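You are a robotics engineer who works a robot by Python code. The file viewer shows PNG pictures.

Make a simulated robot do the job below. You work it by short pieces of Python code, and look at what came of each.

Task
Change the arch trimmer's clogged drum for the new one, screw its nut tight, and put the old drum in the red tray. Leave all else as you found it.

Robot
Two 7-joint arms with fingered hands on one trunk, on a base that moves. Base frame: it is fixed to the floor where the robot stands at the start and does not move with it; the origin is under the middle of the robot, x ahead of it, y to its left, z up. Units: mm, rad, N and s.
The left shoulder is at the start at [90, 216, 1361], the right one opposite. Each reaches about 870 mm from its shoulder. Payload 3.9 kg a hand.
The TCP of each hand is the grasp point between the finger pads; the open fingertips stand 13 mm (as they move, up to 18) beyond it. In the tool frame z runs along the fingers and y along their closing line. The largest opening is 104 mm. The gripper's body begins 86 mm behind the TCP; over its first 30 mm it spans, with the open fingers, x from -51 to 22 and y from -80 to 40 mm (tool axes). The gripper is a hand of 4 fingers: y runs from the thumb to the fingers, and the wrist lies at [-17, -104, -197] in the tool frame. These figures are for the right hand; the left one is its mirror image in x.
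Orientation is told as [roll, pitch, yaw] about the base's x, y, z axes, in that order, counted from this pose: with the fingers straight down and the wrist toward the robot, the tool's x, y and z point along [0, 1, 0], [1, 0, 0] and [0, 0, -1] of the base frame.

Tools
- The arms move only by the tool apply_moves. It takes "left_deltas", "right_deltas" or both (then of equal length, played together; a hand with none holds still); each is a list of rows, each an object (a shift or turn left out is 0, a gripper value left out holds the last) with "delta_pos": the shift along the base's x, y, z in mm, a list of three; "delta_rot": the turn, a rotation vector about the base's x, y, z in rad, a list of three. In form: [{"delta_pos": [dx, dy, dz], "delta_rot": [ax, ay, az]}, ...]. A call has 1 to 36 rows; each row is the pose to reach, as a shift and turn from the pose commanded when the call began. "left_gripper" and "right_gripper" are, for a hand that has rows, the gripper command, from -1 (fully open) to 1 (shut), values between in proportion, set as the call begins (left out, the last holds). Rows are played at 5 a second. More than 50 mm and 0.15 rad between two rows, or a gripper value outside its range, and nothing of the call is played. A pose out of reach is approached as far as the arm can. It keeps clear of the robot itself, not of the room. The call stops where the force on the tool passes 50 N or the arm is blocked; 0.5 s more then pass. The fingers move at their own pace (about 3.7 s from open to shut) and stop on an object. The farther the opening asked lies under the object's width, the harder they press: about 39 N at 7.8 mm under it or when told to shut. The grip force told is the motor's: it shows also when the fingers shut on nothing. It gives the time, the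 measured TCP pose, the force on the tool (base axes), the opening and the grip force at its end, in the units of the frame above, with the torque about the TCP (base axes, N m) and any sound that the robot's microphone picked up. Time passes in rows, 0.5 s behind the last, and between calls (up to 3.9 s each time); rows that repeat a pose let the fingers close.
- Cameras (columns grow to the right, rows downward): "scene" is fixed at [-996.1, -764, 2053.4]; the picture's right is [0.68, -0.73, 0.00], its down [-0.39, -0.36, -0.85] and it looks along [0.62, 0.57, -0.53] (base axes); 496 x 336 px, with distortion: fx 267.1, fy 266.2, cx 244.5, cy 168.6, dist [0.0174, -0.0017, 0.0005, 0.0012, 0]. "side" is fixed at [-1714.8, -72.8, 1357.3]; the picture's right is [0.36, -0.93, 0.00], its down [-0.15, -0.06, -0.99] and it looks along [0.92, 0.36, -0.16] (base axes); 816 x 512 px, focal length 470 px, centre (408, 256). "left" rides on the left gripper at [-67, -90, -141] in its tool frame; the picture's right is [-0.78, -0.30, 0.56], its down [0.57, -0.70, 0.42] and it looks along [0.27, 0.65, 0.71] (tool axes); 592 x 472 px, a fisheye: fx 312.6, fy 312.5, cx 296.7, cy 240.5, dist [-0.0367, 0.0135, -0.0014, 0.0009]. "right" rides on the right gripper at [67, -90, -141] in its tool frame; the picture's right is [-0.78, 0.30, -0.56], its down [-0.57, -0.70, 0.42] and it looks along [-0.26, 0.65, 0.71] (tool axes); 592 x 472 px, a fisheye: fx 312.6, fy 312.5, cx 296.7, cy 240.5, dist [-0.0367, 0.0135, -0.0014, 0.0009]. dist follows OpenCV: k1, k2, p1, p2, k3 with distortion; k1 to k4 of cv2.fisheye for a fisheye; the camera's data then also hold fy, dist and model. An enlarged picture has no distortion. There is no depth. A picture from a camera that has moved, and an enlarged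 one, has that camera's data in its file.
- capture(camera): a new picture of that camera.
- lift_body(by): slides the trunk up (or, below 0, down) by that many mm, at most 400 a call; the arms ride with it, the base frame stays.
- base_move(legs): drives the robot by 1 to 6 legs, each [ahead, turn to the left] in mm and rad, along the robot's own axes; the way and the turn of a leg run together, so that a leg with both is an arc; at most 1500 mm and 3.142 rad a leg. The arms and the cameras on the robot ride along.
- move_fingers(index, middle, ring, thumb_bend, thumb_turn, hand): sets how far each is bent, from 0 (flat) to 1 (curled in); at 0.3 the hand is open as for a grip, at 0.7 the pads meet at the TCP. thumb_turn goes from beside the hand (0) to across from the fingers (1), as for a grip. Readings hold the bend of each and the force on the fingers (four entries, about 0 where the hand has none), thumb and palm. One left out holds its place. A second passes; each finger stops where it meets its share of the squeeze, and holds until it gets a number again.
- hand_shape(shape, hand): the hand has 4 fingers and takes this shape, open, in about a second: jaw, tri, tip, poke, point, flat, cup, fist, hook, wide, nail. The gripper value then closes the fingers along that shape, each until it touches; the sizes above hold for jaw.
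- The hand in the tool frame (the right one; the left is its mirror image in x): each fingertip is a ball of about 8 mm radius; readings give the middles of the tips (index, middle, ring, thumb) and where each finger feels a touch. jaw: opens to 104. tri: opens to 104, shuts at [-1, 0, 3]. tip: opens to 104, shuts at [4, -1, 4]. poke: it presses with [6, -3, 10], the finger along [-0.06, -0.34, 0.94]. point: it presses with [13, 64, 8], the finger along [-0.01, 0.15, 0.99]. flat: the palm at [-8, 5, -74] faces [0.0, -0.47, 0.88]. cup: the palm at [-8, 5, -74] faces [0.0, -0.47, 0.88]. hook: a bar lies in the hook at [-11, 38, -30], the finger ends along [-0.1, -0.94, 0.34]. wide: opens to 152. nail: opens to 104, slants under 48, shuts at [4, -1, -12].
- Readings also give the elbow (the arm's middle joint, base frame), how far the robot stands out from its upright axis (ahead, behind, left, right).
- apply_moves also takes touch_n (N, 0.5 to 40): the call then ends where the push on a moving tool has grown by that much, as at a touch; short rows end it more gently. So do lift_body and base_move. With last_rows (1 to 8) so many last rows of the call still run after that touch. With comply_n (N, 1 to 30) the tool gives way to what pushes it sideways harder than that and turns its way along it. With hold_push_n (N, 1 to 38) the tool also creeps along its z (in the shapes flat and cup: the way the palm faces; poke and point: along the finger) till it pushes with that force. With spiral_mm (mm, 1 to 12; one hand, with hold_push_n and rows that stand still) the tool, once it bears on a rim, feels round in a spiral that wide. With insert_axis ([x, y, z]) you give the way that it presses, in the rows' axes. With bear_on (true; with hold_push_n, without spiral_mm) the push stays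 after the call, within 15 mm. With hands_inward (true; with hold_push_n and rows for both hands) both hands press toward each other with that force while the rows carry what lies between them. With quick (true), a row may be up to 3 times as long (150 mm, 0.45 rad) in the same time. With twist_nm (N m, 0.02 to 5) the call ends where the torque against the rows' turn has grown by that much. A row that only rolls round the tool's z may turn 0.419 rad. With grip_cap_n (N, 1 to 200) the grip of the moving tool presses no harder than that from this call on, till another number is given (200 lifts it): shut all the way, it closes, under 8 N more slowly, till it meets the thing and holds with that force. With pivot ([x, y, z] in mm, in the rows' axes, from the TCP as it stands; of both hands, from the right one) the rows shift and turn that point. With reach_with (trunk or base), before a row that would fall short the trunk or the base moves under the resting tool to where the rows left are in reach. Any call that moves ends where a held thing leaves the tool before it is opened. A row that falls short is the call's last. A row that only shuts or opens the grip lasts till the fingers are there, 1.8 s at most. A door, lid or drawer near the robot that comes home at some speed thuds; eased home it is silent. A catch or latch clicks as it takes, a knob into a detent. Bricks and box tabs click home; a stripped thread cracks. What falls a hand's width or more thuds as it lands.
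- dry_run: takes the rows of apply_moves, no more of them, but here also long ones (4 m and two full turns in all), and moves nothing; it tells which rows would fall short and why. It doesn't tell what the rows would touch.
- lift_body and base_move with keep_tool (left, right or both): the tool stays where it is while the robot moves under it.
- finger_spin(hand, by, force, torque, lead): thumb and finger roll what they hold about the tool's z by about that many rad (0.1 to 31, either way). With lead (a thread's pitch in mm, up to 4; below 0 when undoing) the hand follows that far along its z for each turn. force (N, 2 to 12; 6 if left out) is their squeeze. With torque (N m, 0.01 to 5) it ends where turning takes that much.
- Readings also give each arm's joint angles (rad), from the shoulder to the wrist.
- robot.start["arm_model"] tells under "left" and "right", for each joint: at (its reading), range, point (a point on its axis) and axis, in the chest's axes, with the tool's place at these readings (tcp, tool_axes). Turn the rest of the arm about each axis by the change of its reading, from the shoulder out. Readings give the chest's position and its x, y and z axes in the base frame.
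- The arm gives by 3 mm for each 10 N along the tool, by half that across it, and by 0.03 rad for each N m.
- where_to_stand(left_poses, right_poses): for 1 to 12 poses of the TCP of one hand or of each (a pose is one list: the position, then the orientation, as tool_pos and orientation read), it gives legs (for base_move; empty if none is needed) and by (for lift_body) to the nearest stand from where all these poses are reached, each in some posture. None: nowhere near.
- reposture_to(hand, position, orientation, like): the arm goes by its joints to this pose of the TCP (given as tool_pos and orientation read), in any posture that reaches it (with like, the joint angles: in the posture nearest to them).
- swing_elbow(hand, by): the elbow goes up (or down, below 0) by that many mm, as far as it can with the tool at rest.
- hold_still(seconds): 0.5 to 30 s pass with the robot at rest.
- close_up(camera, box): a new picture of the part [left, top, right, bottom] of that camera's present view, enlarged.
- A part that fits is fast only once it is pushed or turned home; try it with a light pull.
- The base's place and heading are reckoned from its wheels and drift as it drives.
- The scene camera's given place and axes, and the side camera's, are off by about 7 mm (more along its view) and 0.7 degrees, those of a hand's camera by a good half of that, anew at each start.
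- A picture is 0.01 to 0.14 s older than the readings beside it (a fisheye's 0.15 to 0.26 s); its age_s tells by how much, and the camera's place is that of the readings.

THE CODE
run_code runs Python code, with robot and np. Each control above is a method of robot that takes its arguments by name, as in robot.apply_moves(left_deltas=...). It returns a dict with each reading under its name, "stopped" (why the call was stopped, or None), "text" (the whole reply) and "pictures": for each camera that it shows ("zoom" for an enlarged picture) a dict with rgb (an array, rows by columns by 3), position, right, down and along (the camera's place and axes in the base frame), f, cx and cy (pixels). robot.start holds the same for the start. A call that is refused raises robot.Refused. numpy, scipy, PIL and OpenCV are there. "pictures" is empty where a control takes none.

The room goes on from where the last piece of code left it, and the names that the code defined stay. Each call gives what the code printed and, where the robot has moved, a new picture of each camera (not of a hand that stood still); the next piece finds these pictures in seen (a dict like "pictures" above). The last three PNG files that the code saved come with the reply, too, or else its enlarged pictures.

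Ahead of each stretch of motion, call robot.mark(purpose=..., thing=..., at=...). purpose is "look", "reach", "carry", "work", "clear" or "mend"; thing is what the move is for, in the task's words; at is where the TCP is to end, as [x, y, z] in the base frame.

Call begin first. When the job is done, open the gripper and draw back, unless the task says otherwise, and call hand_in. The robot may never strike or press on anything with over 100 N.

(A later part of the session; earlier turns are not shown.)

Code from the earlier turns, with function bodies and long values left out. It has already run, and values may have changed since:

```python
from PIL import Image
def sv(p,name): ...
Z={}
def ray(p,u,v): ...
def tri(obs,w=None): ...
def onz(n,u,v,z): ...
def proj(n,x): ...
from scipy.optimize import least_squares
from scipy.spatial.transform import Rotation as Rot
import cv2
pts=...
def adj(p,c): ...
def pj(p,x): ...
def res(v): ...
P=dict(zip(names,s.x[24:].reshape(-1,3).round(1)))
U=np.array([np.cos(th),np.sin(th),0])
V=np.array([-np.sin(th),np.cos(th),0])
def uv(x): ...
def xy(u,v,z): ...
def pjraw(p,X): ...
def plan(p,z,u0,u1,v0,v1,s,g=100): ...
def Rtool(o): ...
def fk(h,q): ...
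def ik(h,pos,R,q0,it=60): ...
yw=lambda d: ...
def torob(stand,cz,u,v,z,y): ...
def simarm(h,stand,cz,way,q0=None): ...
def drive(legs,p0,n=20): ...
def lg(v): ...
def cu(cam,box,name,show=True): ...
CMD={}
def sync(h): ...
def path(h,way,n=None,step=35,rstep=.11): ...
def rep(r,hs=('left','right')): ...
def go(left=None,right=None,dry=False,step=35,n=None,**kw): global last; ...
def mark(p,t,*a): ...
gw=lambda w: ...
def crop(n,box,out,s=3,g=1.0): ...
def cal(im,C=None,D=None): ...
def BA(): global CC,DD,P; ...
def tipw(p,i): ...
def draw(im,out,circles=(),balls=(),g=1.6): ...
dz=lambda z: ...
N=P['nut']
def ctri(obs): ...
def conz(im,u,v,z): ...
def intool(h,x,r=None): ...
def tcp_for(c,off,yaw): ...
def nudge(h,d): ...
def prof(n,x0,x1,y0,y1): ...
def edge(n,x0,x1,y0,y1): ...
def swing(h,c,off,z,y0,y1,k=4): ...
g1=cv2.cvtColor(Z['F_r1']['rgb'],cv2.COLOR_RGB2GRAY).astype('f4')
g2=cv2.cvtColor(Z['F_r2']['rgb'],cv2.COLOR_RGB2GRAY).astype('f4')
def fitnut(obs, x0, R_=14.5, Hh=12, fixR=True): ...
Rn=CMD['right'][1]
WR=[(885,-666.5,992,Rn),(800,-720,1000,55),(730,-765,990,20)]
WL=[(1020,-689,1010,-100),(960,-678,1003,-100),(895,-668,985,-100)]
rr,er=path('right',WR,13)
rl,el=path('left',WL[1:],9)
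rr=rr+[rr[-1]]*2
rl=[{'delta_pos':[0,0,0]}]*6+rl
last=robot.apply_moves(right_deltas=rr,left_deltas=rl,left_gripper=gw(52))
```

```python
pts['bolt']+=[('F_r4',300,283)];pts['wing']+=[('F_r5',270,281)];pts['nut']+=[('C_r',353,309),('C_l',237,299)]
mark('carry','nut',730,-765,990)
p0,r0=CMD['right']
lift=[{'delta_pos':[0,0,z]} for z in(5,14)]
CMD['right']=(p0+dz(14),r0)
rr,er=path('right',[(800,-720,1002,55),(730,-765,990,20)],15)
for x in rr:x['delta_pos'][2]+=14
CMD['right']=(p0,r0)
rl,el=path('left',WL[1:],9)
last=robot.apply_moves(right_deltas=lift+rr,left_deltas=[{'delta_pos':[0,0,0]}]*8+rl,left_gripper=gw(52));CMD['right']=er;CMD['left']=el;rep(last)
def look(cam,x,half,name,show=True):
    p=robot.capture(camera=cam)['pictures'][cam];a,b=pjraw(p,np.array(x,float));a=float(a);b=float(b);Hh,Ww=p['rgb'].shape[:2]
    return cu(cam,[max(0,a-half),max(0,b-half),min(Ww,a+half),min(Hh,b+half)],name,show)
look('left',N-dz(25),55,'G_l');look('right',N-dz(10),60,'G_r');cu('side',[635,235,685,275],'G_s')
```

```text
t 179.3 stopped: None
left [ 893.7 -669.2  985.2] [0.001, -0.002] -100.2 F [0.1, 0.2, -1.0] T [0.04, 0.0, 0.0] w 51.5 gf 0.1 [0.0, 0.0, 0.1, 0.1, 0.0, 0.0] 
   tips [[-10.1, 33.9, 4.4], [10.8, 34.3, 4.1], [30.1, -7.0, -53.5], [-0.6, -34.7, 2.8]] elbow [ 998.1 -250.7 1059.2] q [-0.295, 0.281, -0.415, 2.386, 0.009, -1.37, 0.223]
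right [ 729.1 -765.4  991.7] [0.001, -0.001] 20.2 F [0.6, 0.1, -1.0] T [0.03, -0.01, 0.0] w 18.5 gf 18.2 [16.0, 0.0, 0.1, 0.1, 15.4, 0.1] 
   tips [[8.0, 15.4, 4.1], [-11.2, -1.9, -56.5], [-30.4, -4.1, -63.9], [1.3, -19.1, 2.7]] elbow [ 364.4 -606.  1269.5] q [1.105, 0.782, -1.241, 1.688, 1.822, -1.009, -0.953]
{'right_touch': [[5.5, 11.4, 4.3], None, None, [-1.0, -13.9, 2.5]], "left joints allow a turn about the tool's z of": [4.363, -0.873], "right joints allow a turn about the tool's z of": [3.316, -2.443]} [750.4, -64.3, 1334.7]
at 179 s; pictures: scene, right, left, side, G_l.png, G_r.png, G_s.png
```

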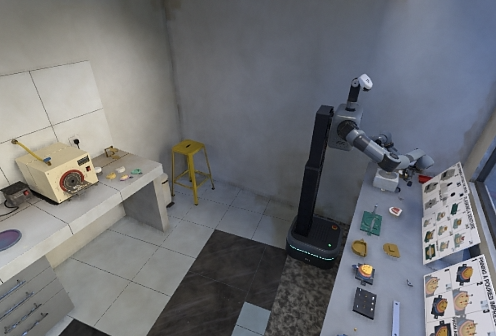

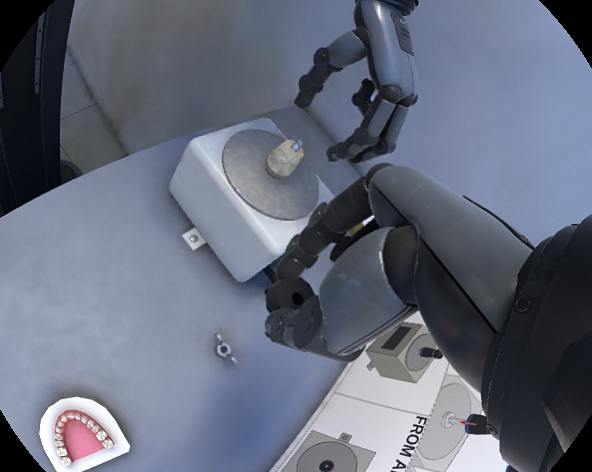

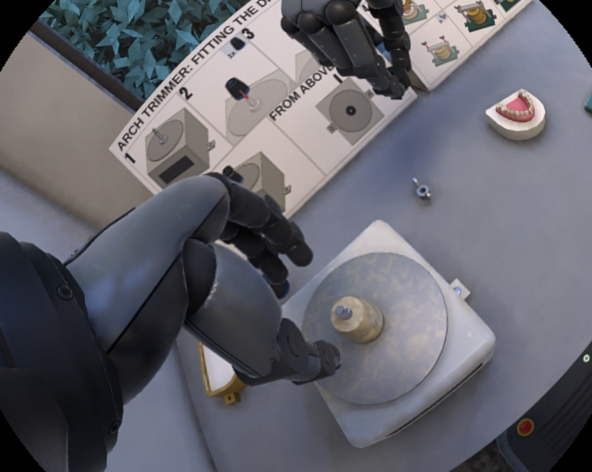

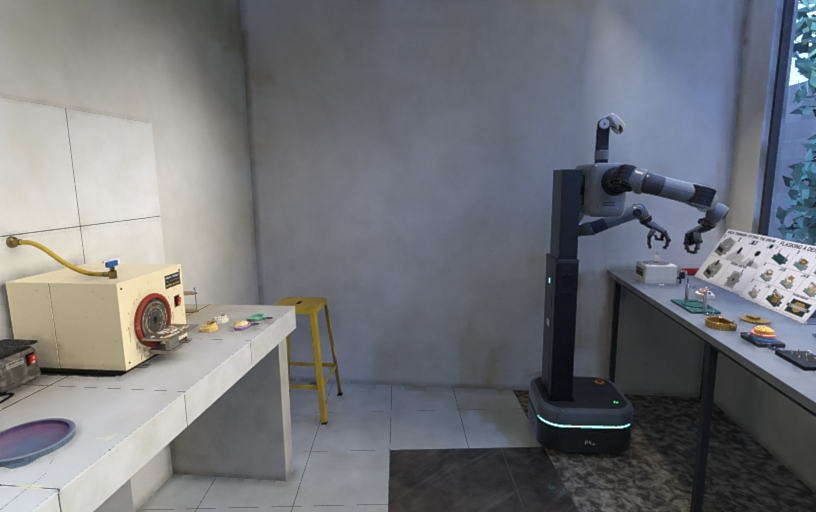

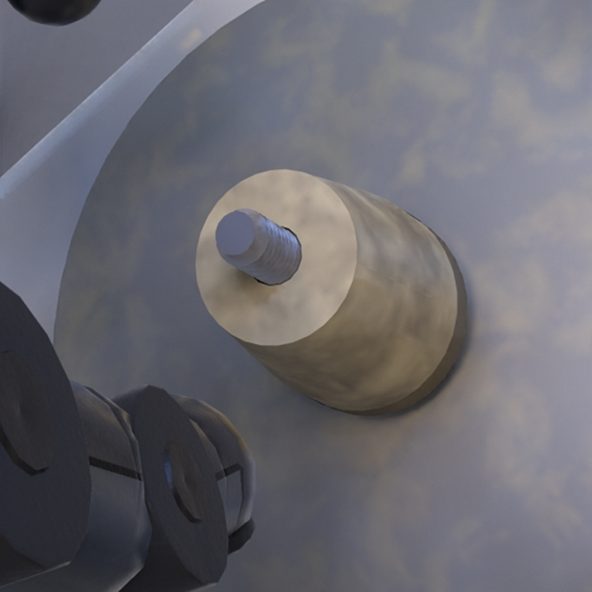

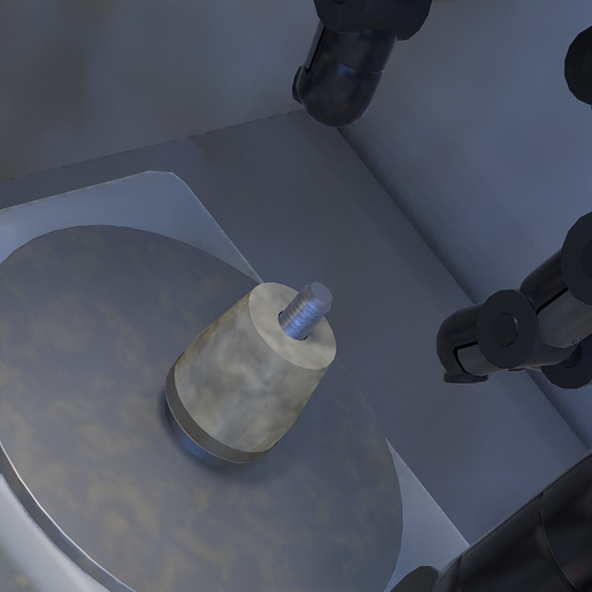

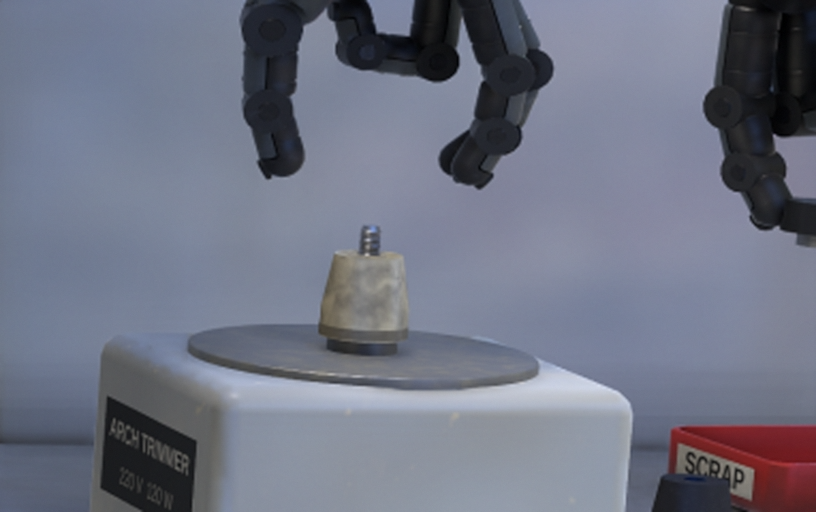

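```python
look('right',P['bolt'],28,'G_r2',False);look('right',P['wing'],28,'G_r3',False);look('left',P['wing'],28,'G_l3',False);look('left',P['inBR'],28,'G_l4',False)
look('left',P['cardTL'],28,'G_l5',False);look('left',np.array(last['right_tool_pos'])-dz(8),28,'G_l6',False)
def mosaic(ns,out,g=1.4):
    Image.fromarray((255*(np.hstack([Z[n]['rgb'] for n in ns])/255.)**(1/g)).astype('u1')).save(out)
mosaic(['G_r2','G_r3'],'o1.png');mosaic(['G_l3','G_l4'],'o2.png');mosaic(['G_l5','G_l6'],'o3.png',1.8)
```

```text
at 179 s; pictures: o1.png, o2.png, o3.png
```

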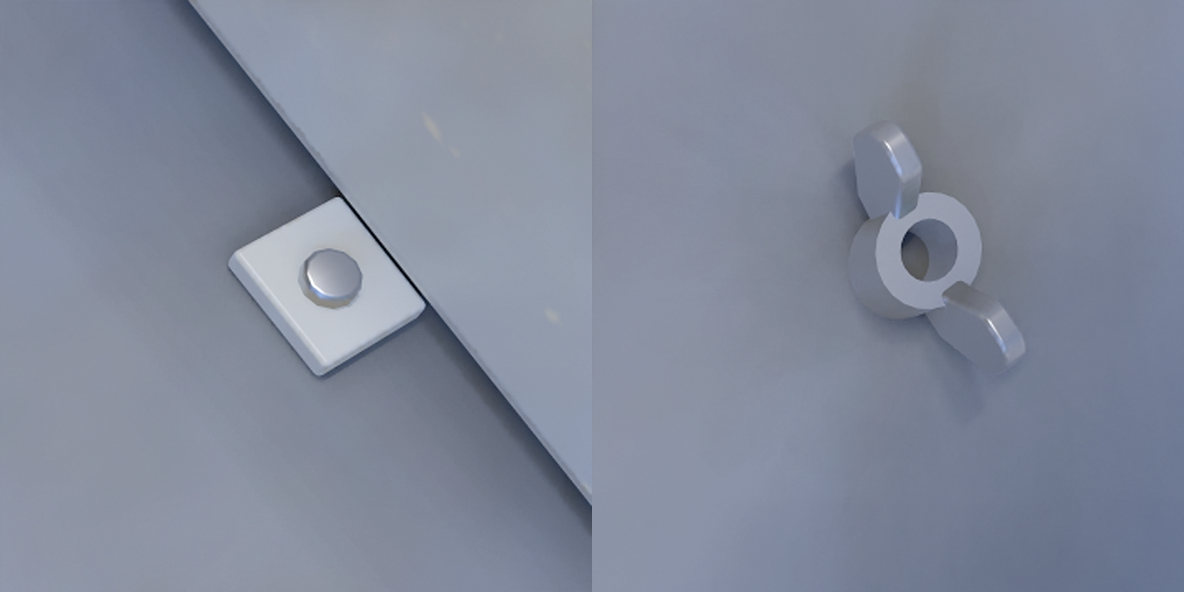

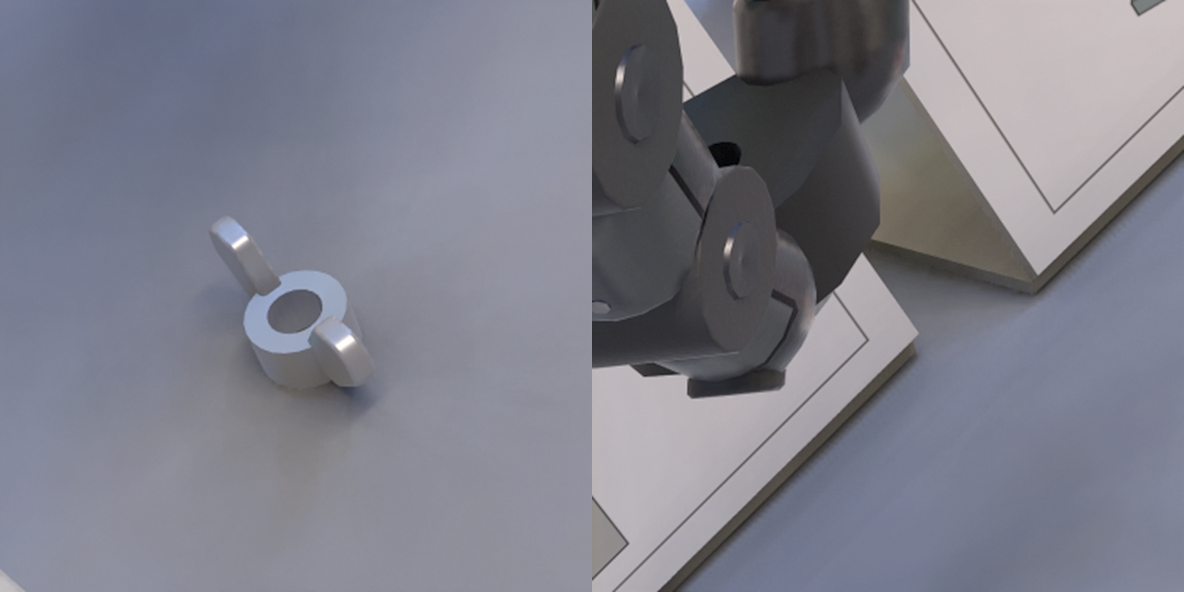

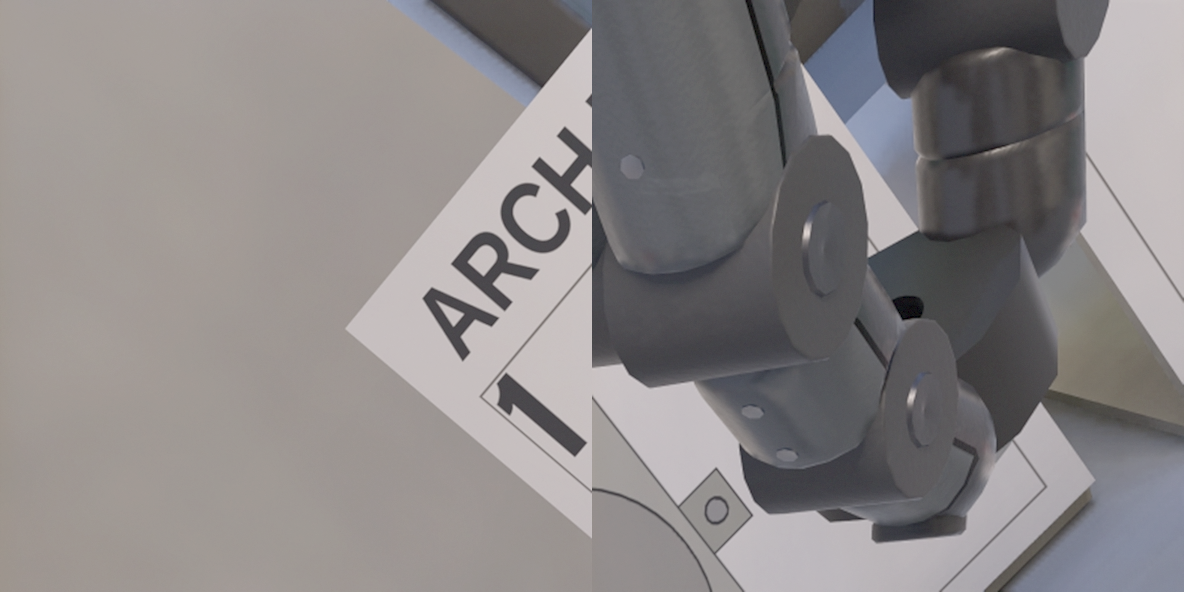

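```python
pts['bolt']+=[('G_r2',334,275)];pts['wing']+=[('G_r3',929-592,250),('G_l3',295,311)]
pts['inBR']+=[('G_l4',868-592,340)];pts['cardBR']+=[('G_l4',918-592,334)]
pts['cardTL']+=[('G_l5',345,328)];pts['inTL']+=[('G_l5',480,397)]
pts['tip']=[('G_l',234.5,233),('G_r',321,293),('G_s',372,226)]
pts['dtop']=[('G_l',276,256),('G_r',293,325),('G_s',369.5,254)]
for k in('tab1','tab2'):pts.pop(k,None)
BA()
```

```text
nut r1 0.6; nut l1 0.8; nut b 0.5; nut c1 0.7; nut B_r1 0.3; nut B_l1 1.1; nut B_s 0.7; nut C_r 0.4; nut C_l 1.0; new r0 1.1; new l1 0.6; new b 0.6; new c1 1.0; new B_r1 0.5; new B_l2 0.3; bolt r0 0.5; bolt l0 0.2; bolt b 0.4; bolt c1 0.8; bolt A_l1 0.8; bolt B_r2 0.3; bolt F_r4 0.5; bolt G_r2 0.2; cardBL r0 0.5; cardBL l0 0.5; cardBL b 1.1; cardBL c1 0.9; cardBL B_r1 0.5; cardBL B_r3 0.5; cardBL B_l2 0.5; wing l0 1.2; wing b 0.3; wing c1 0.9; wing A_l1 1.3; wing A_r1 0.4; wing B_r2 0.4; wing B_l3 1.2; wing F_r5 0.1; wing G_r3 0.5; wing G_l3 1.2; cardTL r2 1.1; cardTL s2 1.8; cardTL c 2.2; cardTL B_r4 0.4; cardTL B_l4 0.5; cardTL G_l5 1.2; cardTR r2 0.1; cardTR s2 1.7; cardTR c 1.5; cardTR A_l2 0.1; cardBR l2 0.7; cardBR a 1.7; cardBR c 3.4; cardBR A_l2 1.3; cardBR A_r1 0.7; cardBR G_l4 1.0; inBL B_r3 0.6; inBL B_l2 0.5; inTL B_r4 0.6; inTL B_l4 0.5; inTL G_l5 0.9; inBR A_l2 1.0; inBR A_r1 0.3; inBR G_l4 0.8; sp k1 0.3; sp k3 0.2; tip G_l 0.3; tip G_r 0.4; tip G_s 0.4; dtop G_l 0.4; dtop G_r 0.7; dtop G_s 0.3; 
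 [[-0.6449 -3.5558  1.6274  0.0044  0.0006  0.0055]
 [ 3.7141  1.7348 -1.4992 -0.0012 -0.0052  0.0023]
 [-0.8283  0.0873 -1.1898  0.0063  0.0091 -0.0026]
 [-1.6105 -1.1734 -0.6336 -0.0112  0.0017  0.0007]] [-1.192  -2.5585 -0.0295  0.0001  0.0003  0.0048] 38.93106635997267 [0.3 0.5 2.  0.7 0.9 2.3]
{'nut': array([ 885.9, -666.5,  955.1]), 'new': array([ 974.7, -841.9,  828.2]), 'bolt': array([ 804.8, -666. ,  800.5]), 'cardBL': array([1023.9, -930.6,  799.2]), 'wing': array([ 741.9, -788.4,  804.4]), 'cardTL': array([ 1024.8, -1082.9,  1059.4]), 'cardTR': array([  603.3, -1081.8,  1059.3]), 'cardBR': array([ 602.8, -929.1,  800.2]), 'inBL': array([1014.7, -933.3,  805.8]), 'inTL': array([ 1015.9, -1069.3,  1032.2]), 'inBR': array([ 611. , -933.2,  805.4]), 'sp': array([  948.7, -1061.2,  1022.2]), 'tip': array([ 885.1, -667. ,  950. ]), 'dtop': array([ 884.9, -666.8,  938.1])}
at 179 s; pictures: none, as the robot has not moved
```

```python
x,e=ctri([('G_r',334,92),('G_s',284,157)]);print(intool('left',x),e,last['left_fingertips'][3])
ti=tipw(Z['B_r1'],0)-dz(.7);tt=tipw(Z['G_l'],3)-dz(.7);tb=tipw(Z['B_l1'],3)-dz(.7)
known=[(ti,'B_r1',494,301),(ti,'B_l3',231,324),(tt,'G_r',334,92),(tb,'B_r5',268,343)]
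import io,contextlib
f=io.StringIO()
with contextlib.redirect_stdout(f):BA()
print(f.getvalue()[f.getvalue().index('known'):])
DT=P['dtop'];ND=P['new']
cs=[(DT,12.5),(DT-dz(30),16),(DT-dz(34),16),(ND,12.5),(ND-dz(30),16),(ND-dz(34),16),(P['tip'],3)]
draw('G_l','o1.png',cs,[(tipw(Z['G_l'],i),8) for i in(0,1,3)]);draw('G_r','o2.png',cs,[(tipw(Z['G_l'],i),8) for i in(0,1,3)]);draw('B_l2','o3.png',cs)
print([uv(conz('B_r3',u,v,822)) for u,v in[(120,113),(392,128),(510,342),(238,362)]])
```

```text
[ -0.1 -33.6   8.9] [0.3, 0.3] [-0.6, -34.7, 2.8]
known B_r1 [ 0.1  0.2 -0.1]
known B_l3 [-1.  -0.3  0.8]
known G_r [-0.8  0.6 -0.5]
known B_r5 [-0.1 -0.1 -0.2]

 [[ 0.189  -3.9537 -2.1768  0.0031 -0.0013  0.0053]
 [ 3.4399  0.5114 -4.9347 -0.0041 -0.0047  0.002 ]
 [-1.0439 -0.0048 -1.0727  0.0044  0.0079 -0.0022]
 [-1.8428 -1.1769 -0.1495 -0.0126  0.0001  0.0018]] [-1.4301 -2.5851 -0.3259 -0.      0.0007  0.0053] 48.02776081764082 [0.3 0.4 0.7 0.7 0.9 1.1]
{'nut': array([ 886.1, -665.8,  959.3]), 'new': array([ 974.7, -841.3,  832.8]), 'bolt': array([ 804.8, -666. ,  804.5]), 'cardBL': array([1023.9, -929.9,  804.1]), 'wing': array([ 741.8, -788.4,  808.3]), 'cardTL': array([ 1024.9, -1081.7,  1064.4]), 'cardTR': array([  603.4, -1080.9,  1064.2]), 'cardBR': array([ 602.8, -929. ,  804.4]), 'inBL': array([1014.7, -932.7,  810.7]), 'inTL': array([ 1016. , -1068. ,  1037.2]), 'inBR': array([ 611. , -933.1,  809.8]), 'sp': array([  948.8, -1059.7,  1027.3]), 'tip': array([ 885.1, -666.4,  953.8]), 'dtop': array([ 884.9, -666.1,  942. ])}

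[array([1141.4, -909.2,  822. ]), array([ 1152.5, -1032.3,   822. ]), array([ 1064.7, -1039.9,   822. ]), array([1053. , -912.4,  822. ])]
at 179 s; pictures: o1.png, o2.png, o3.png
```

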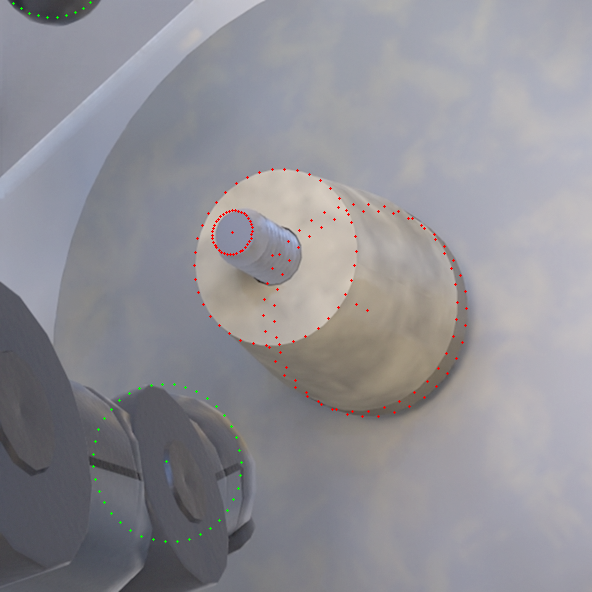

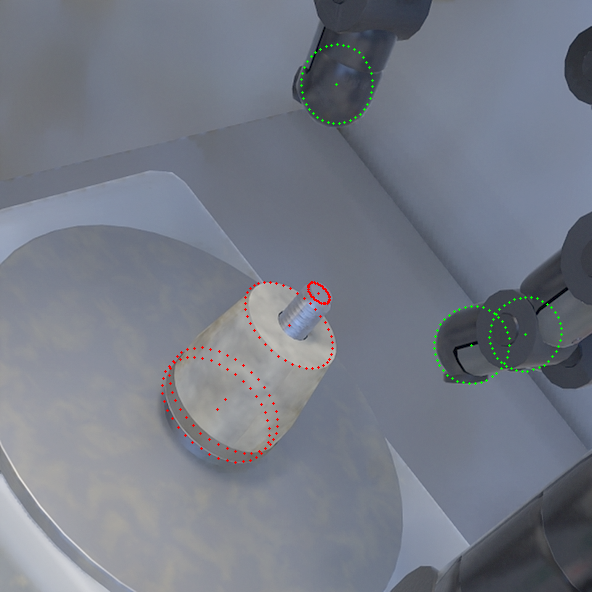

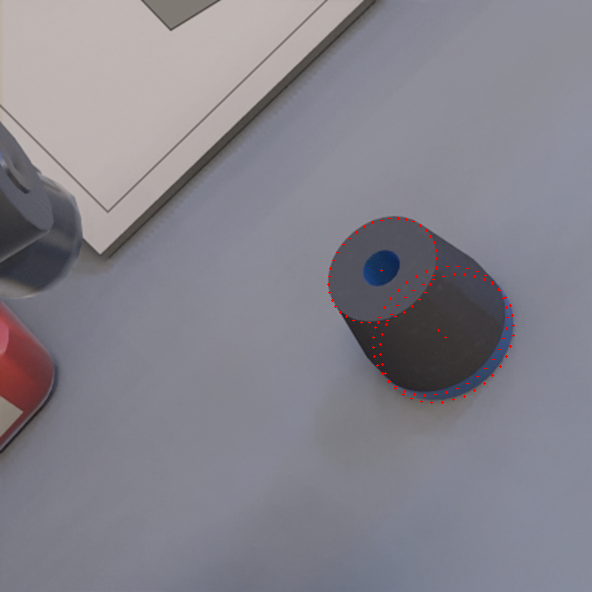

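```python
YL=-100
g=tcp_for(np.r_[DT[:2],930],[0.5,0.5,0],YL);print(g)
def rebase(h):
    sync(h)
rebase('left')
mark('reach','clogged drum',*g[:3])
go(left=[(g[0]+1,g[1],962,YL),g],step=16,left_gripper=gw(44))
go(left=[g],n=1,left_gripper=1,grip_cap_n=14)
print(intool('left',DT))
look('left',DT-dz(10),55,'H_l');look('right',DT-dz(10),60,'H_r')
```

```text
(np.float64(884.5), np.float64(-665.6), np.float64(930.0), -100)
t 180.7 stopped: None
left [ 885.1 -665.2  930.8] [0.001, 0.0] -100.2 F [0.2, 0.3, 0.5] T [0.04, -0.03, -0.02] w 43.6 gf 0.1 [0.1, 0.0, 0.0, 0.0, 0.0, 0.1] 
   tips [[-8.9, 30.0, 3.6], [10.7, 30.3, 4.2], [30.1, -7.0, -53.5], [-0.2, -31.0, 2.5]] elbow [ 994.7 -231.6 1061. ] q [-0.36, 0.278, -0.461, 2.262, -0.047, -1.19, 0.237]
{'right_touch': [[5.2, 11.6, 4.1], None, None, [-1.7, -12.6, 3.4]], "left joints allow a turn about the tool's z of": [4.363, -0.698]} [750.8, -64.3, 1334.7]
t 182.4 stopped: None
left [ 885.2 -664.7  930.3] [0.001, -0.002] -100.2 F [-0.1, -1.2, 0.7] T [-0.05, -0.01, -0.01] w 22.1 gf 13.4 [6.8, 5.8, 0.0, 0.1, 10.5, 0.0] 
   tips [[-7.6, 18.1, 4.7], [11.2, 17.8, 3.3], [29.9, -6.7, -57.8], [-1.4, -20.3, 3.5]] elbow [ 994.7 -231.6 1061. ] q [-0.36, 0.276, -0.461, 2.262, -0.049, -1.19, 0.237]
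{'left_mean force': [0.12, -0.7, 0.32], 'left_touch': [[-7.1, 13.7, 5.4], [8.2, 14.2, 9.3], None, [-1.2, -13.4, 3.5]], 'right_mean force': [-0.08, 0.11, -0.27], 'right_touch': [[5.0, 12.0, 4.5], None, None, [-1.7, -13.6, 2.5]], "left joints allow a turn about the tool's z of": [4.363, -0.698]} [750.6, -64.3, 1334.7]
[ -0.    1.4 -11.7]
at 182 s; pictures: scene, left, side, H_l.png, H_r.png
```

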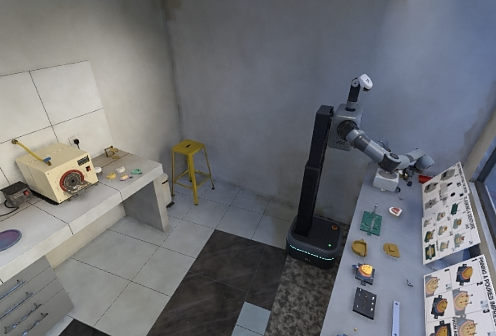

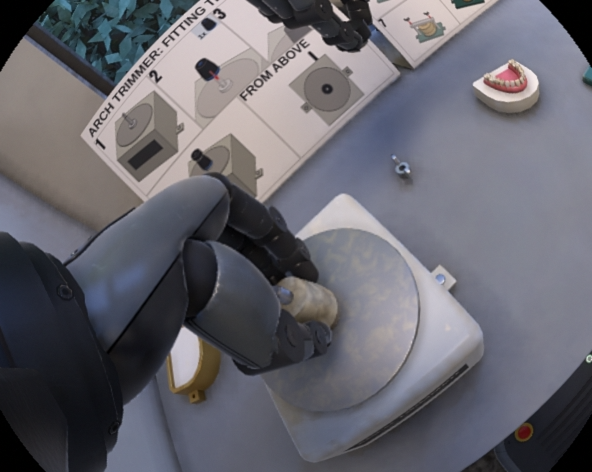

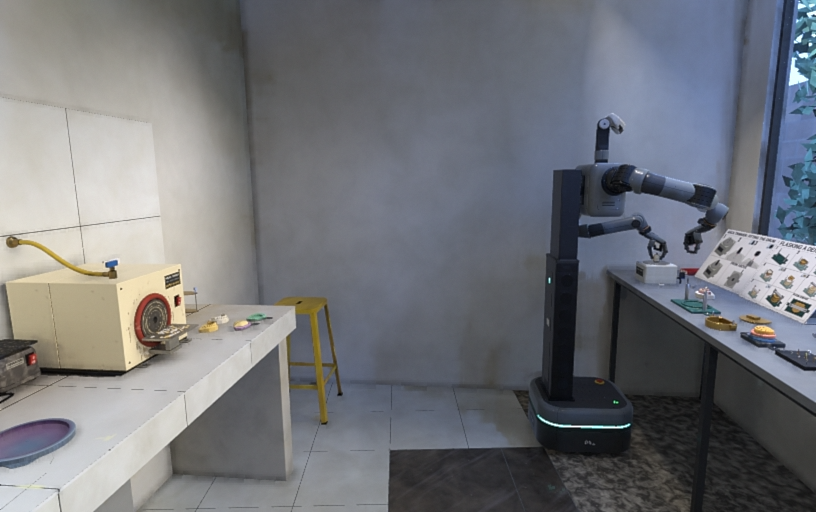

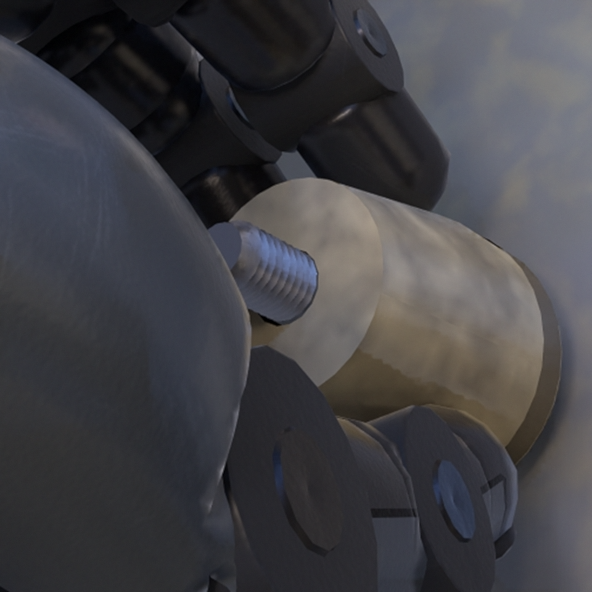

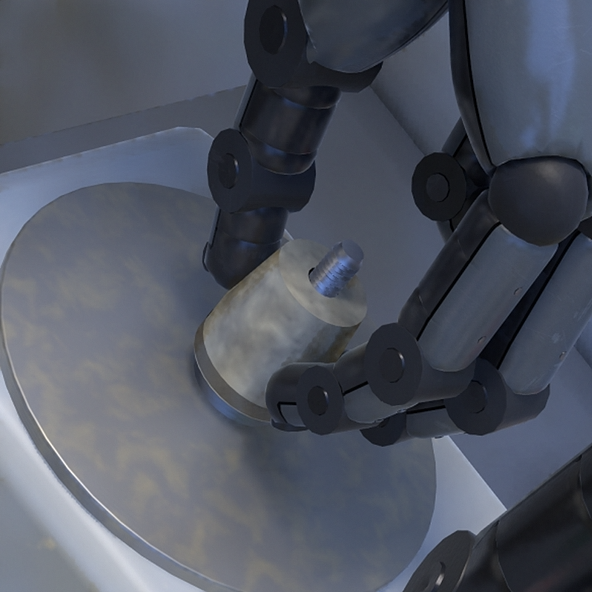

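```python
GOLD=g;OLD=last
mark('work','clogged drum',g[0],g[1],988)
go(left=[(g[0],g[1],988,YL)],n=8,touch_n=15)
look('right',DT-dz(5),60,'I_r');cu('side',[635,235,685,275],'I_s');look('left',DT-dz(12),55,'I_l')
WT=[(975,-760,985,-88),(1080,-915,915,-72),(1100,-962,850,-70)]
go(left=WT+[(1100,-962,822,-70)],dry=True)
simarm('left',(707,-258,-87.4),1335,[(885,-665,988,-100)]+WT+[(1100,-962,822,-70),(1100,-962,870,-70),(975,-841,875,-85),(975,-841,821,-85)],last['left_joint angles'])
```

```text
t 185.1 stopped: None
left [ 885.9 -665.9  988. ] [0.001, 0.0] -100.2 F [-0.4, -0.3, -0.6] T [-0.04, -0.02, 0.02] w 21.6 gf 14.5 [6.7, 5.3, 0.0, 0.0, 11.5, 0.0] 
   tips [[-7.6, 18.1, 4.7], [11.3, 16.8, 4.1], [30.5, -4.8, -63.4], [-1.3, -20.2, 2.2]] elbow [ 996.4 -251.4 1058. ] q [-0.297, 0.274, -0.445, 2.395, -0.019, -1.382, 0.239]
{'left_touch': [[-6.5, 14.1, 5.1], [7.7, 12.9, 8.0], None, [-1.7, -15.0, 3.9]], 'right_touch': [[5.5, 12.4, 3.9], None, None, [-2.5, -13.0, 3.2]], "left joints allow a turn about the tool's z of": [4.363, -0.873]} [750.8, -64.3, 1334.7]
15 every row is in reach
left fingertips at the last pose, as now bent (base frame): [[1317.0, -660.0, 818.0], [1332.0, -649.0, 818.0], [1335.0, -620.0, 886.0], [1301.0, -625.0, 820.0]]
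  (885, -665, 988, -100) [-0.3   0.27 -0.45  2.39 -0.02 -1.38  0.24] 0.0 elbow [ 994.2 -249.9 1058.6] [   5.  287. -276.] maxu 994.2
  (975, -760, 985, -88) [-0.04  0.27 -0.19  2.11  0.1  -1.38  0.28] 0.0 elbow [1005.  -331.7 1053.8] [  87.  294. -281.] maxu 1005.0
  (1080, -915, 915, -72) [ 0.42  0.3  -0.07  1.27  0.08 -1.06  0.42] 0.0 elbow [1012.  -466.8 1095.1] [ 222.  295. -240.] maxu 1073.9
  (1100, -962, 850, -70) [ 0.69  0.29 -0.12  0.65  0.1  -0.72  0.47] 0.0 elbow [ 996.9 -533.9 1141.9] [ 289.  277. -193.] maxu 1091.4
  (1100, -962, 822, -70) [ 0.79  0.27 -0.17  0.38  0.13 -0.55  0.48] 0.0 elbow [ 983.9 -556.2 1162.9] [ 310.  263. -172.] maxu 1091.4
  (1100, -962, 870, -70) [ 0.65  0.3  -0.1   0.76  0.1  -0.8   0.45] 0.0 elbow [1001.6 -526.2 1136. ] [ 281.  282. -199.] maxu 1091.4
  (975, -841, 875, -85) [ 0.14  0.2  -0.21  1.57  0.03 -1.04  0.33] 0.0 elbow [ 985.  -388.1 1057.4] [ 143.  272. -278.] maxu 1083.8
  (975, -841, 821, -85) [ 0.15  0.18 -0.22  1.4  -0.   -0.89  0.35] 0.0 elbow [ 979.2 -390.2 1056.8] [ 144.  266. -278.] maxu 985.5
at 185 s; pictures: scene, left, side, I_r.png, I_s.png, I_l.png
```

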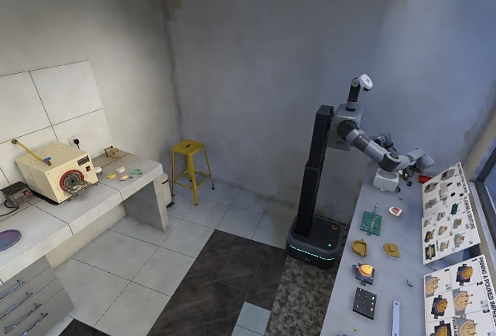

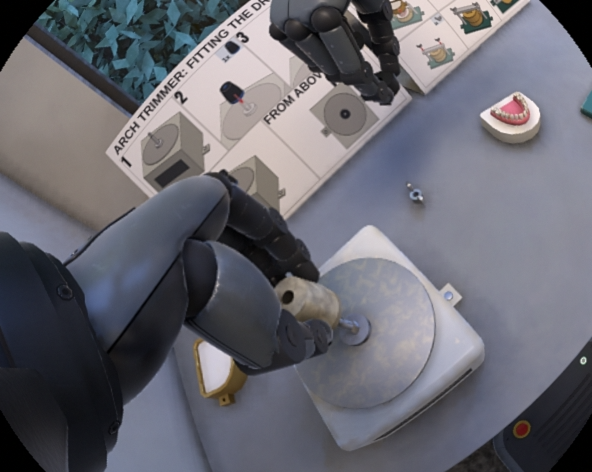

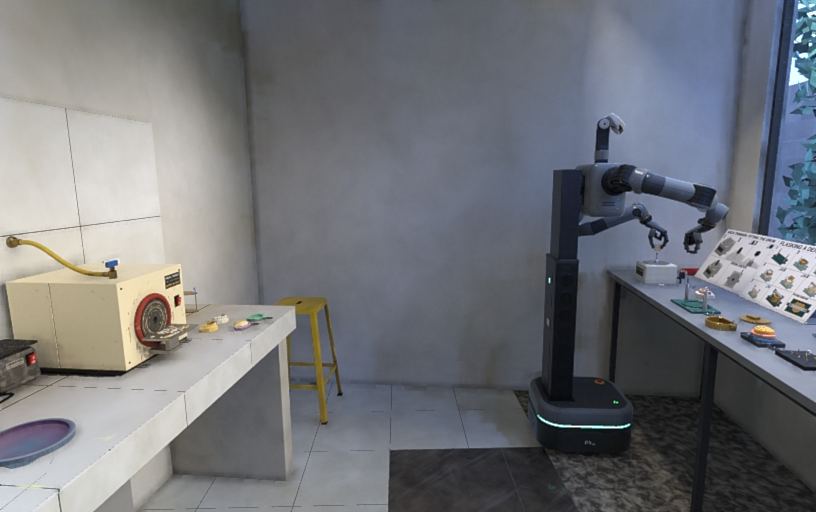

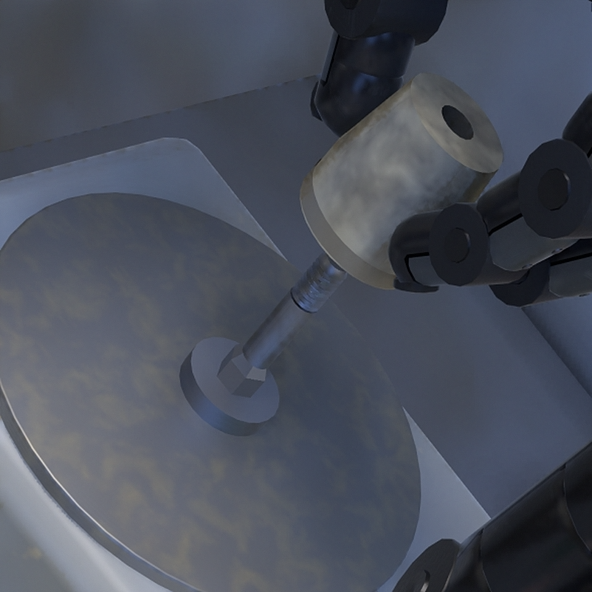

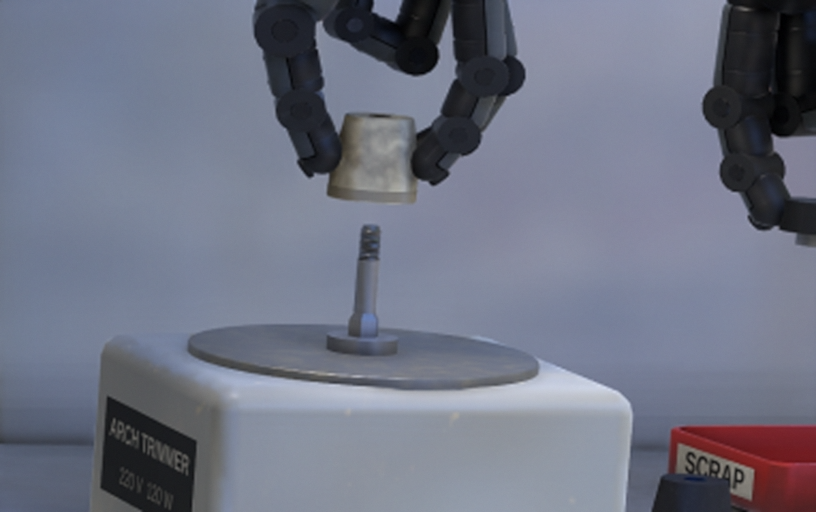

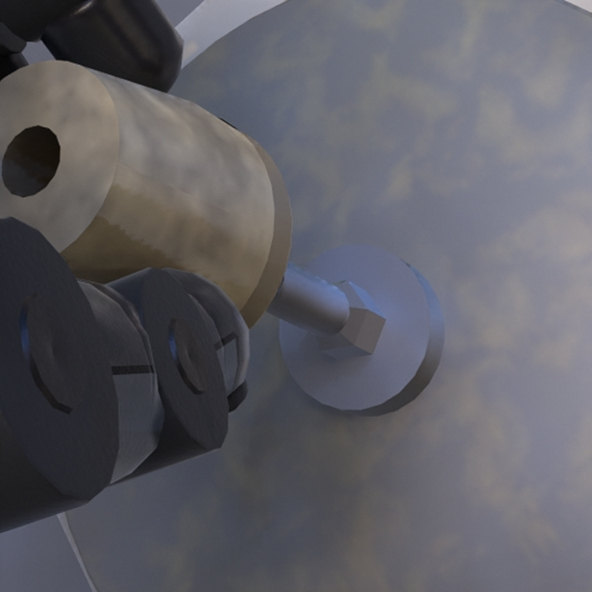

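```python
mark('carry','clogged drum',1099,-958,824)
go(left=[(965,-745,985,-89),(1078,-910,915,-73),(1099,-958,852,-70)]);print(last['stands out'])
look('left',xy(1099,-958,812),65,'J_l');cu('side',[660,235,720,290],'J_s')
```

```text
t 188.4 stopped: None
left [1100.7 -957.4  851.7] [-0.006, 0.008] -70.0 F [0.3, -0.1, -0.3] T [-0.03, -0.03, 0.03] w 21.6 gf 14.3 [6.4, 5.8, 0.0, 0.0, 11.3, 0.0] 
   tips [[-7.6, 18.1, 4.7], [11.3, 16.8, 4.1], [30.5, -4.8, -63.4], [0.5, -19.9, 3.1]] elbow [ 999.5 -526.3 1129.6] q [0.646, 0.295, -0.103, 0.726, 0.099, -0.757, 0.454]
{'left_touch': [[-6.9, 13.0, 6.0], [8.1, 13.1, 8.1], None, [-0.6, -14.8, 4.4]], 'right_touch': [[5.1, 12.0, 4.3], None, None, [-2.3, -13.1, 2.4]], "left joints allow a turn about the tool's z of": [0.524, -0.698]} [750.0, -64.8, 1333.7]
[770.0, 240.0, 417.0, 421.0]
at 188 s; pictures: scene, left, side, J_l.png, J_s.png
```

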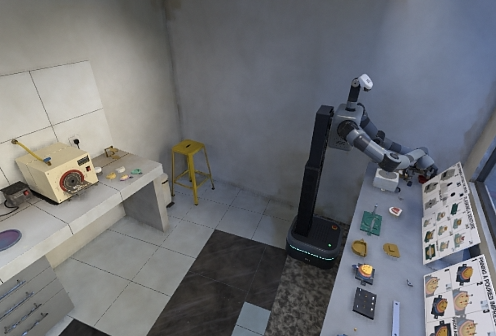

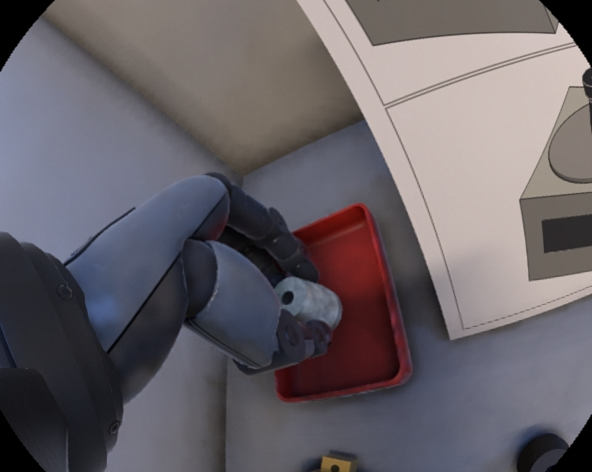

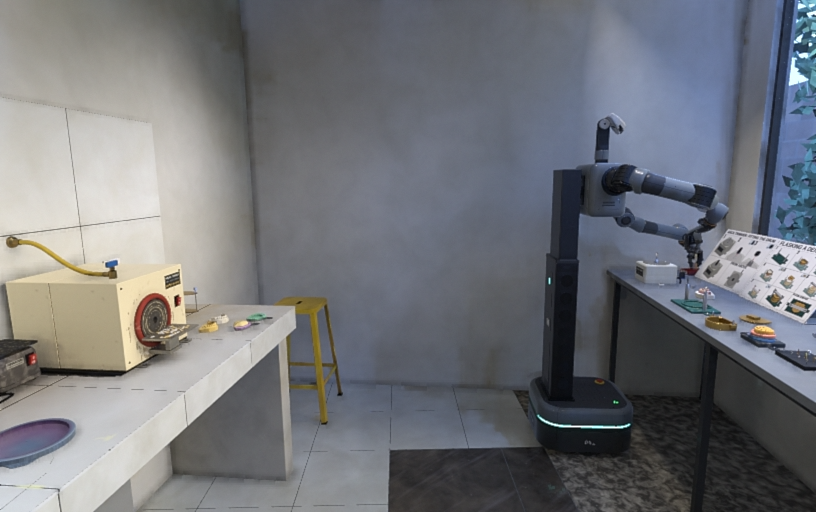

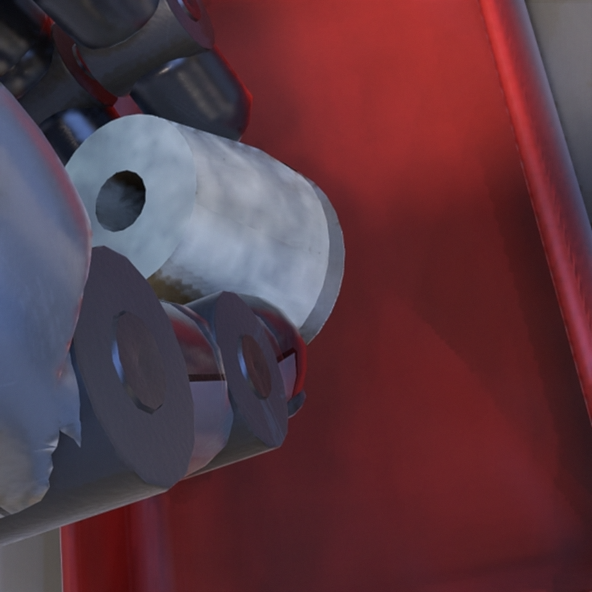

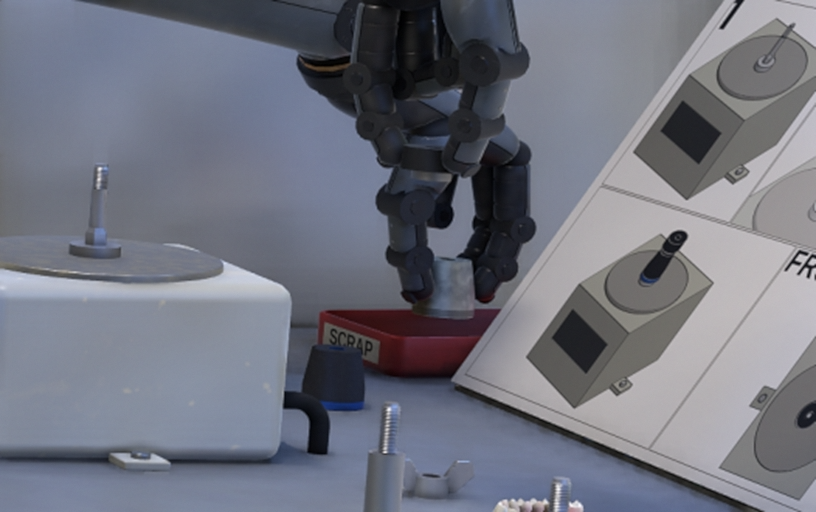

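```python
go(left=[(1099,-958,821)],dry=True) if False else None
go(left=[(1099,-958,821.5,-70)],n=9,touch_n=2.5)
cu('side',[660,235,720,290],'J_s2')
```

```text
t 190.8 stopped: stopped in row 9 (left hand): the force on the tool changed by as much as was asked; the commanded pose now lies on the row's line, as far along as the tool got
left [1099.5 -958.6  825. ] [-0.005, 0.002] -70.1 F [0.0, -1.4, 0.2] T [-0.02, 0.01, -0.03] w 21.7 gf 14.2 [6.4, 6.4, 0.0, 0.0, 11.7, 0.1] 
   tips [[-7.6, 18.1, 4.7], [11.3, 16.8, 4.1], [30.5, -4.8, -63.4], [-0.2, -21.3, 3.5]] elbow [ 991.1 -541.5 1144.4] q [0.717, 0.279, -0.134, 0.52, 0.105, -0.621, 0.471]
{'left_touch': [[-6.6, 12.9, 4.8], [7.0, 13.8, 9.3], None, [-1.0, -14.6, 4.2]], 'right_touch': [[5.9, 11.5, 4.1], None, None, [-2.0, -13.3, 3.1]], "left joints allow a turn about the tool's z of": [0.349, -0.349], 'stopped in row 9 (left hand)': "the force on the tool changed by as much as was asked; the commanded pose now lies on the row's line, as far along as the tool got"} [749.9, -64.2, 1334.8]
at 191 s; pictures: scene, left, side, J_s2.png
```

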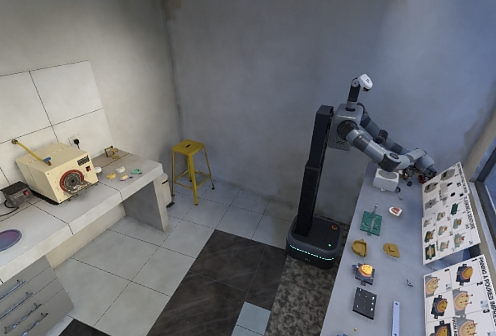

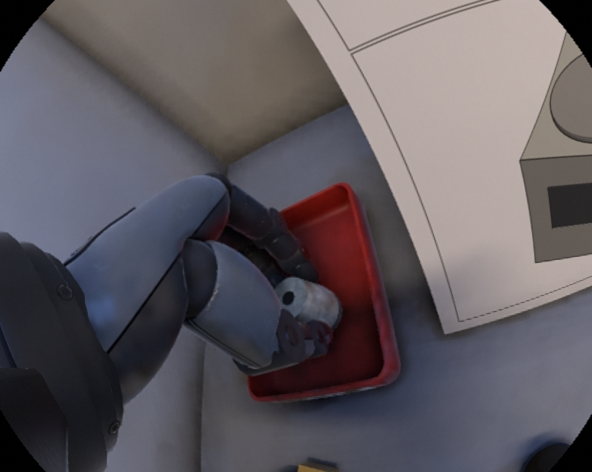

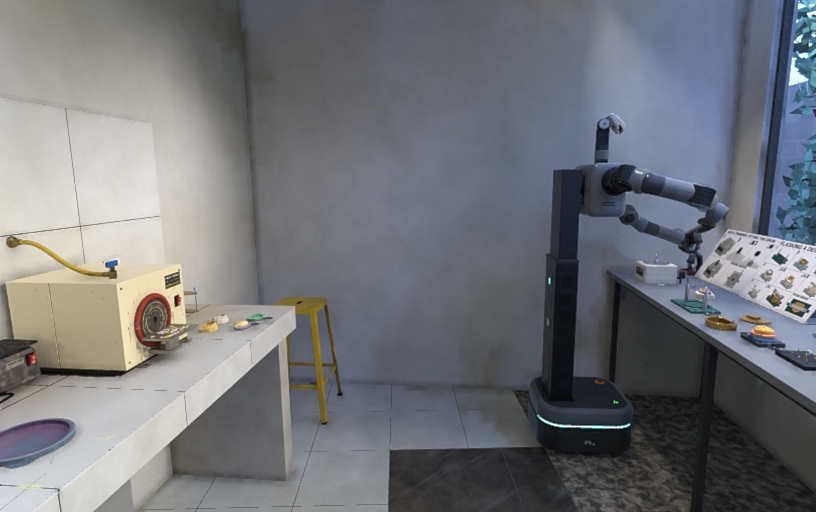

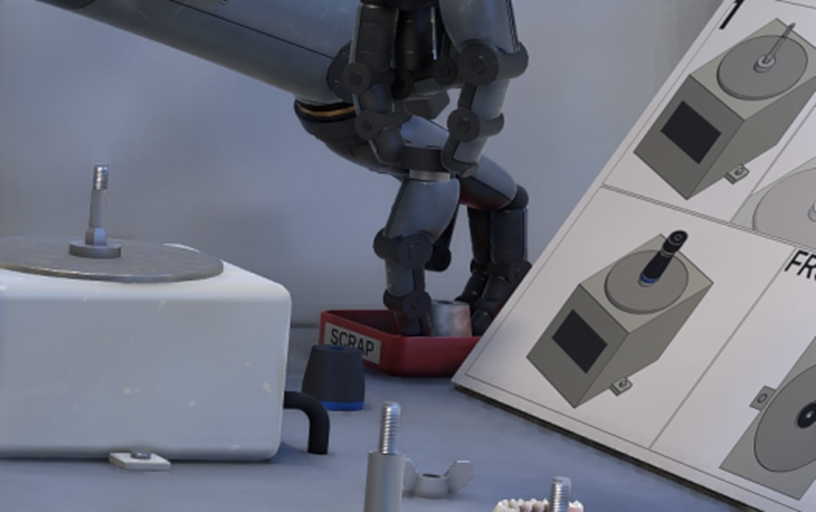

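```python
mark('clear','clogged drum',1099.5,-958.6,862)
go(left=[nudge('left',[0,0,0])],n=1,left_gripper=gw(38))
YN=-80
gn=tcp_for(np.r_[ND[:2],822],[0.3,0.3,0],YN);print(gn)
mark('reach','new drum',*gn[:3])
p0,r0=CMD['left']
lift=[{'delta_pos':[0,0,z]} for z in(8,22,38)]
CMD['left']=(p0+dz(38),r0)
rl,el=path('left',[(1060,-900,880,-75),(gn[0]+3,gn[1]-2,866,YN)],7)
for x in rl:x['delta_pos'][2]+=38
CMD['left']=(p0,r0)
last=robot.apply_moves(left_deltas=lift+rl,left_gripper=gw(46));CMD['left']=el;rep(last,['left'])
look('left',ND-dz(12),50,'K_l');cu('side',[660,235,720,290],'K_s')
draw('K_l','o1.png',cs,[(tipw(Z['K_l'],i),8) for i in(0,1,3)])
```

```text
t 192.3 stopped: None
left [1099.9 -958.7  824.6] [-0.005, 0.004] -70.1 F [0.3, 0.8, 0.3] T [0.01, 0.01, 0.0] w 38.6 gf 0.1 [0.0, 0.1, 0.0, 0.0, 0.0, 0.1] 
   tips [[-8.8, 27.7, 4.5], [11.5, 26.9, 3.8], [30.2, -6.8, -54.8], [0.0, -28.3, 3.0]] elbow [ 988.2 -544.1 1147.7] q [0.719, 0.279, -0.134, 0.518, 0.106, -0.621, 0.471]
{'left_mean force': [-0.12, 0.07, 0.66], 'right_mean force': [-0.04, -0.06, -0.08], 'right_touch': [[5.1, 11.3, 3.8], None, None, [-2.3, -13.8, 2.8]], "left joints allow a turn about the tool's z of": [0.349, -0.349]} [750.2, -64.4, 1334.8]
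(np.float64(974.4), np.float64(-841.0), np.float64(822.0), -80)
t 194.8 stopped: None
left [ 977.8 -841.5  865.7] [0.009, -0.003] -79.8 F [-0.5, 1.0, -1.4] T [0.03, -0.01, 0.01] w 44.9 gf 0.1 [0.0, 0.1, 0.1, 0.0, 0.1, 0.0] 
   tips [[-9.5, 30.2, 3.8], [11.0, 31.0, 3.9], [29.7, -7.0, -53.9], [0.3, -32.1, 3.2]] elbow [ 991.6 -389.  1058.3] q [0.143, 0.222, -0.258, 1.541, -0.047, -1.033, 0.494]
{'right_touch': [[4.7, 12.2, 4.2], None, None, [-1.2, -13.2, 3.3]], "left joints allow a turn about the tool's z of": [2.094, -2.094]} [749.7, -64.4, 1334.9]
at 195 s; pictures: scene, left, side, K_l.png, K_s.png, o1.png
```

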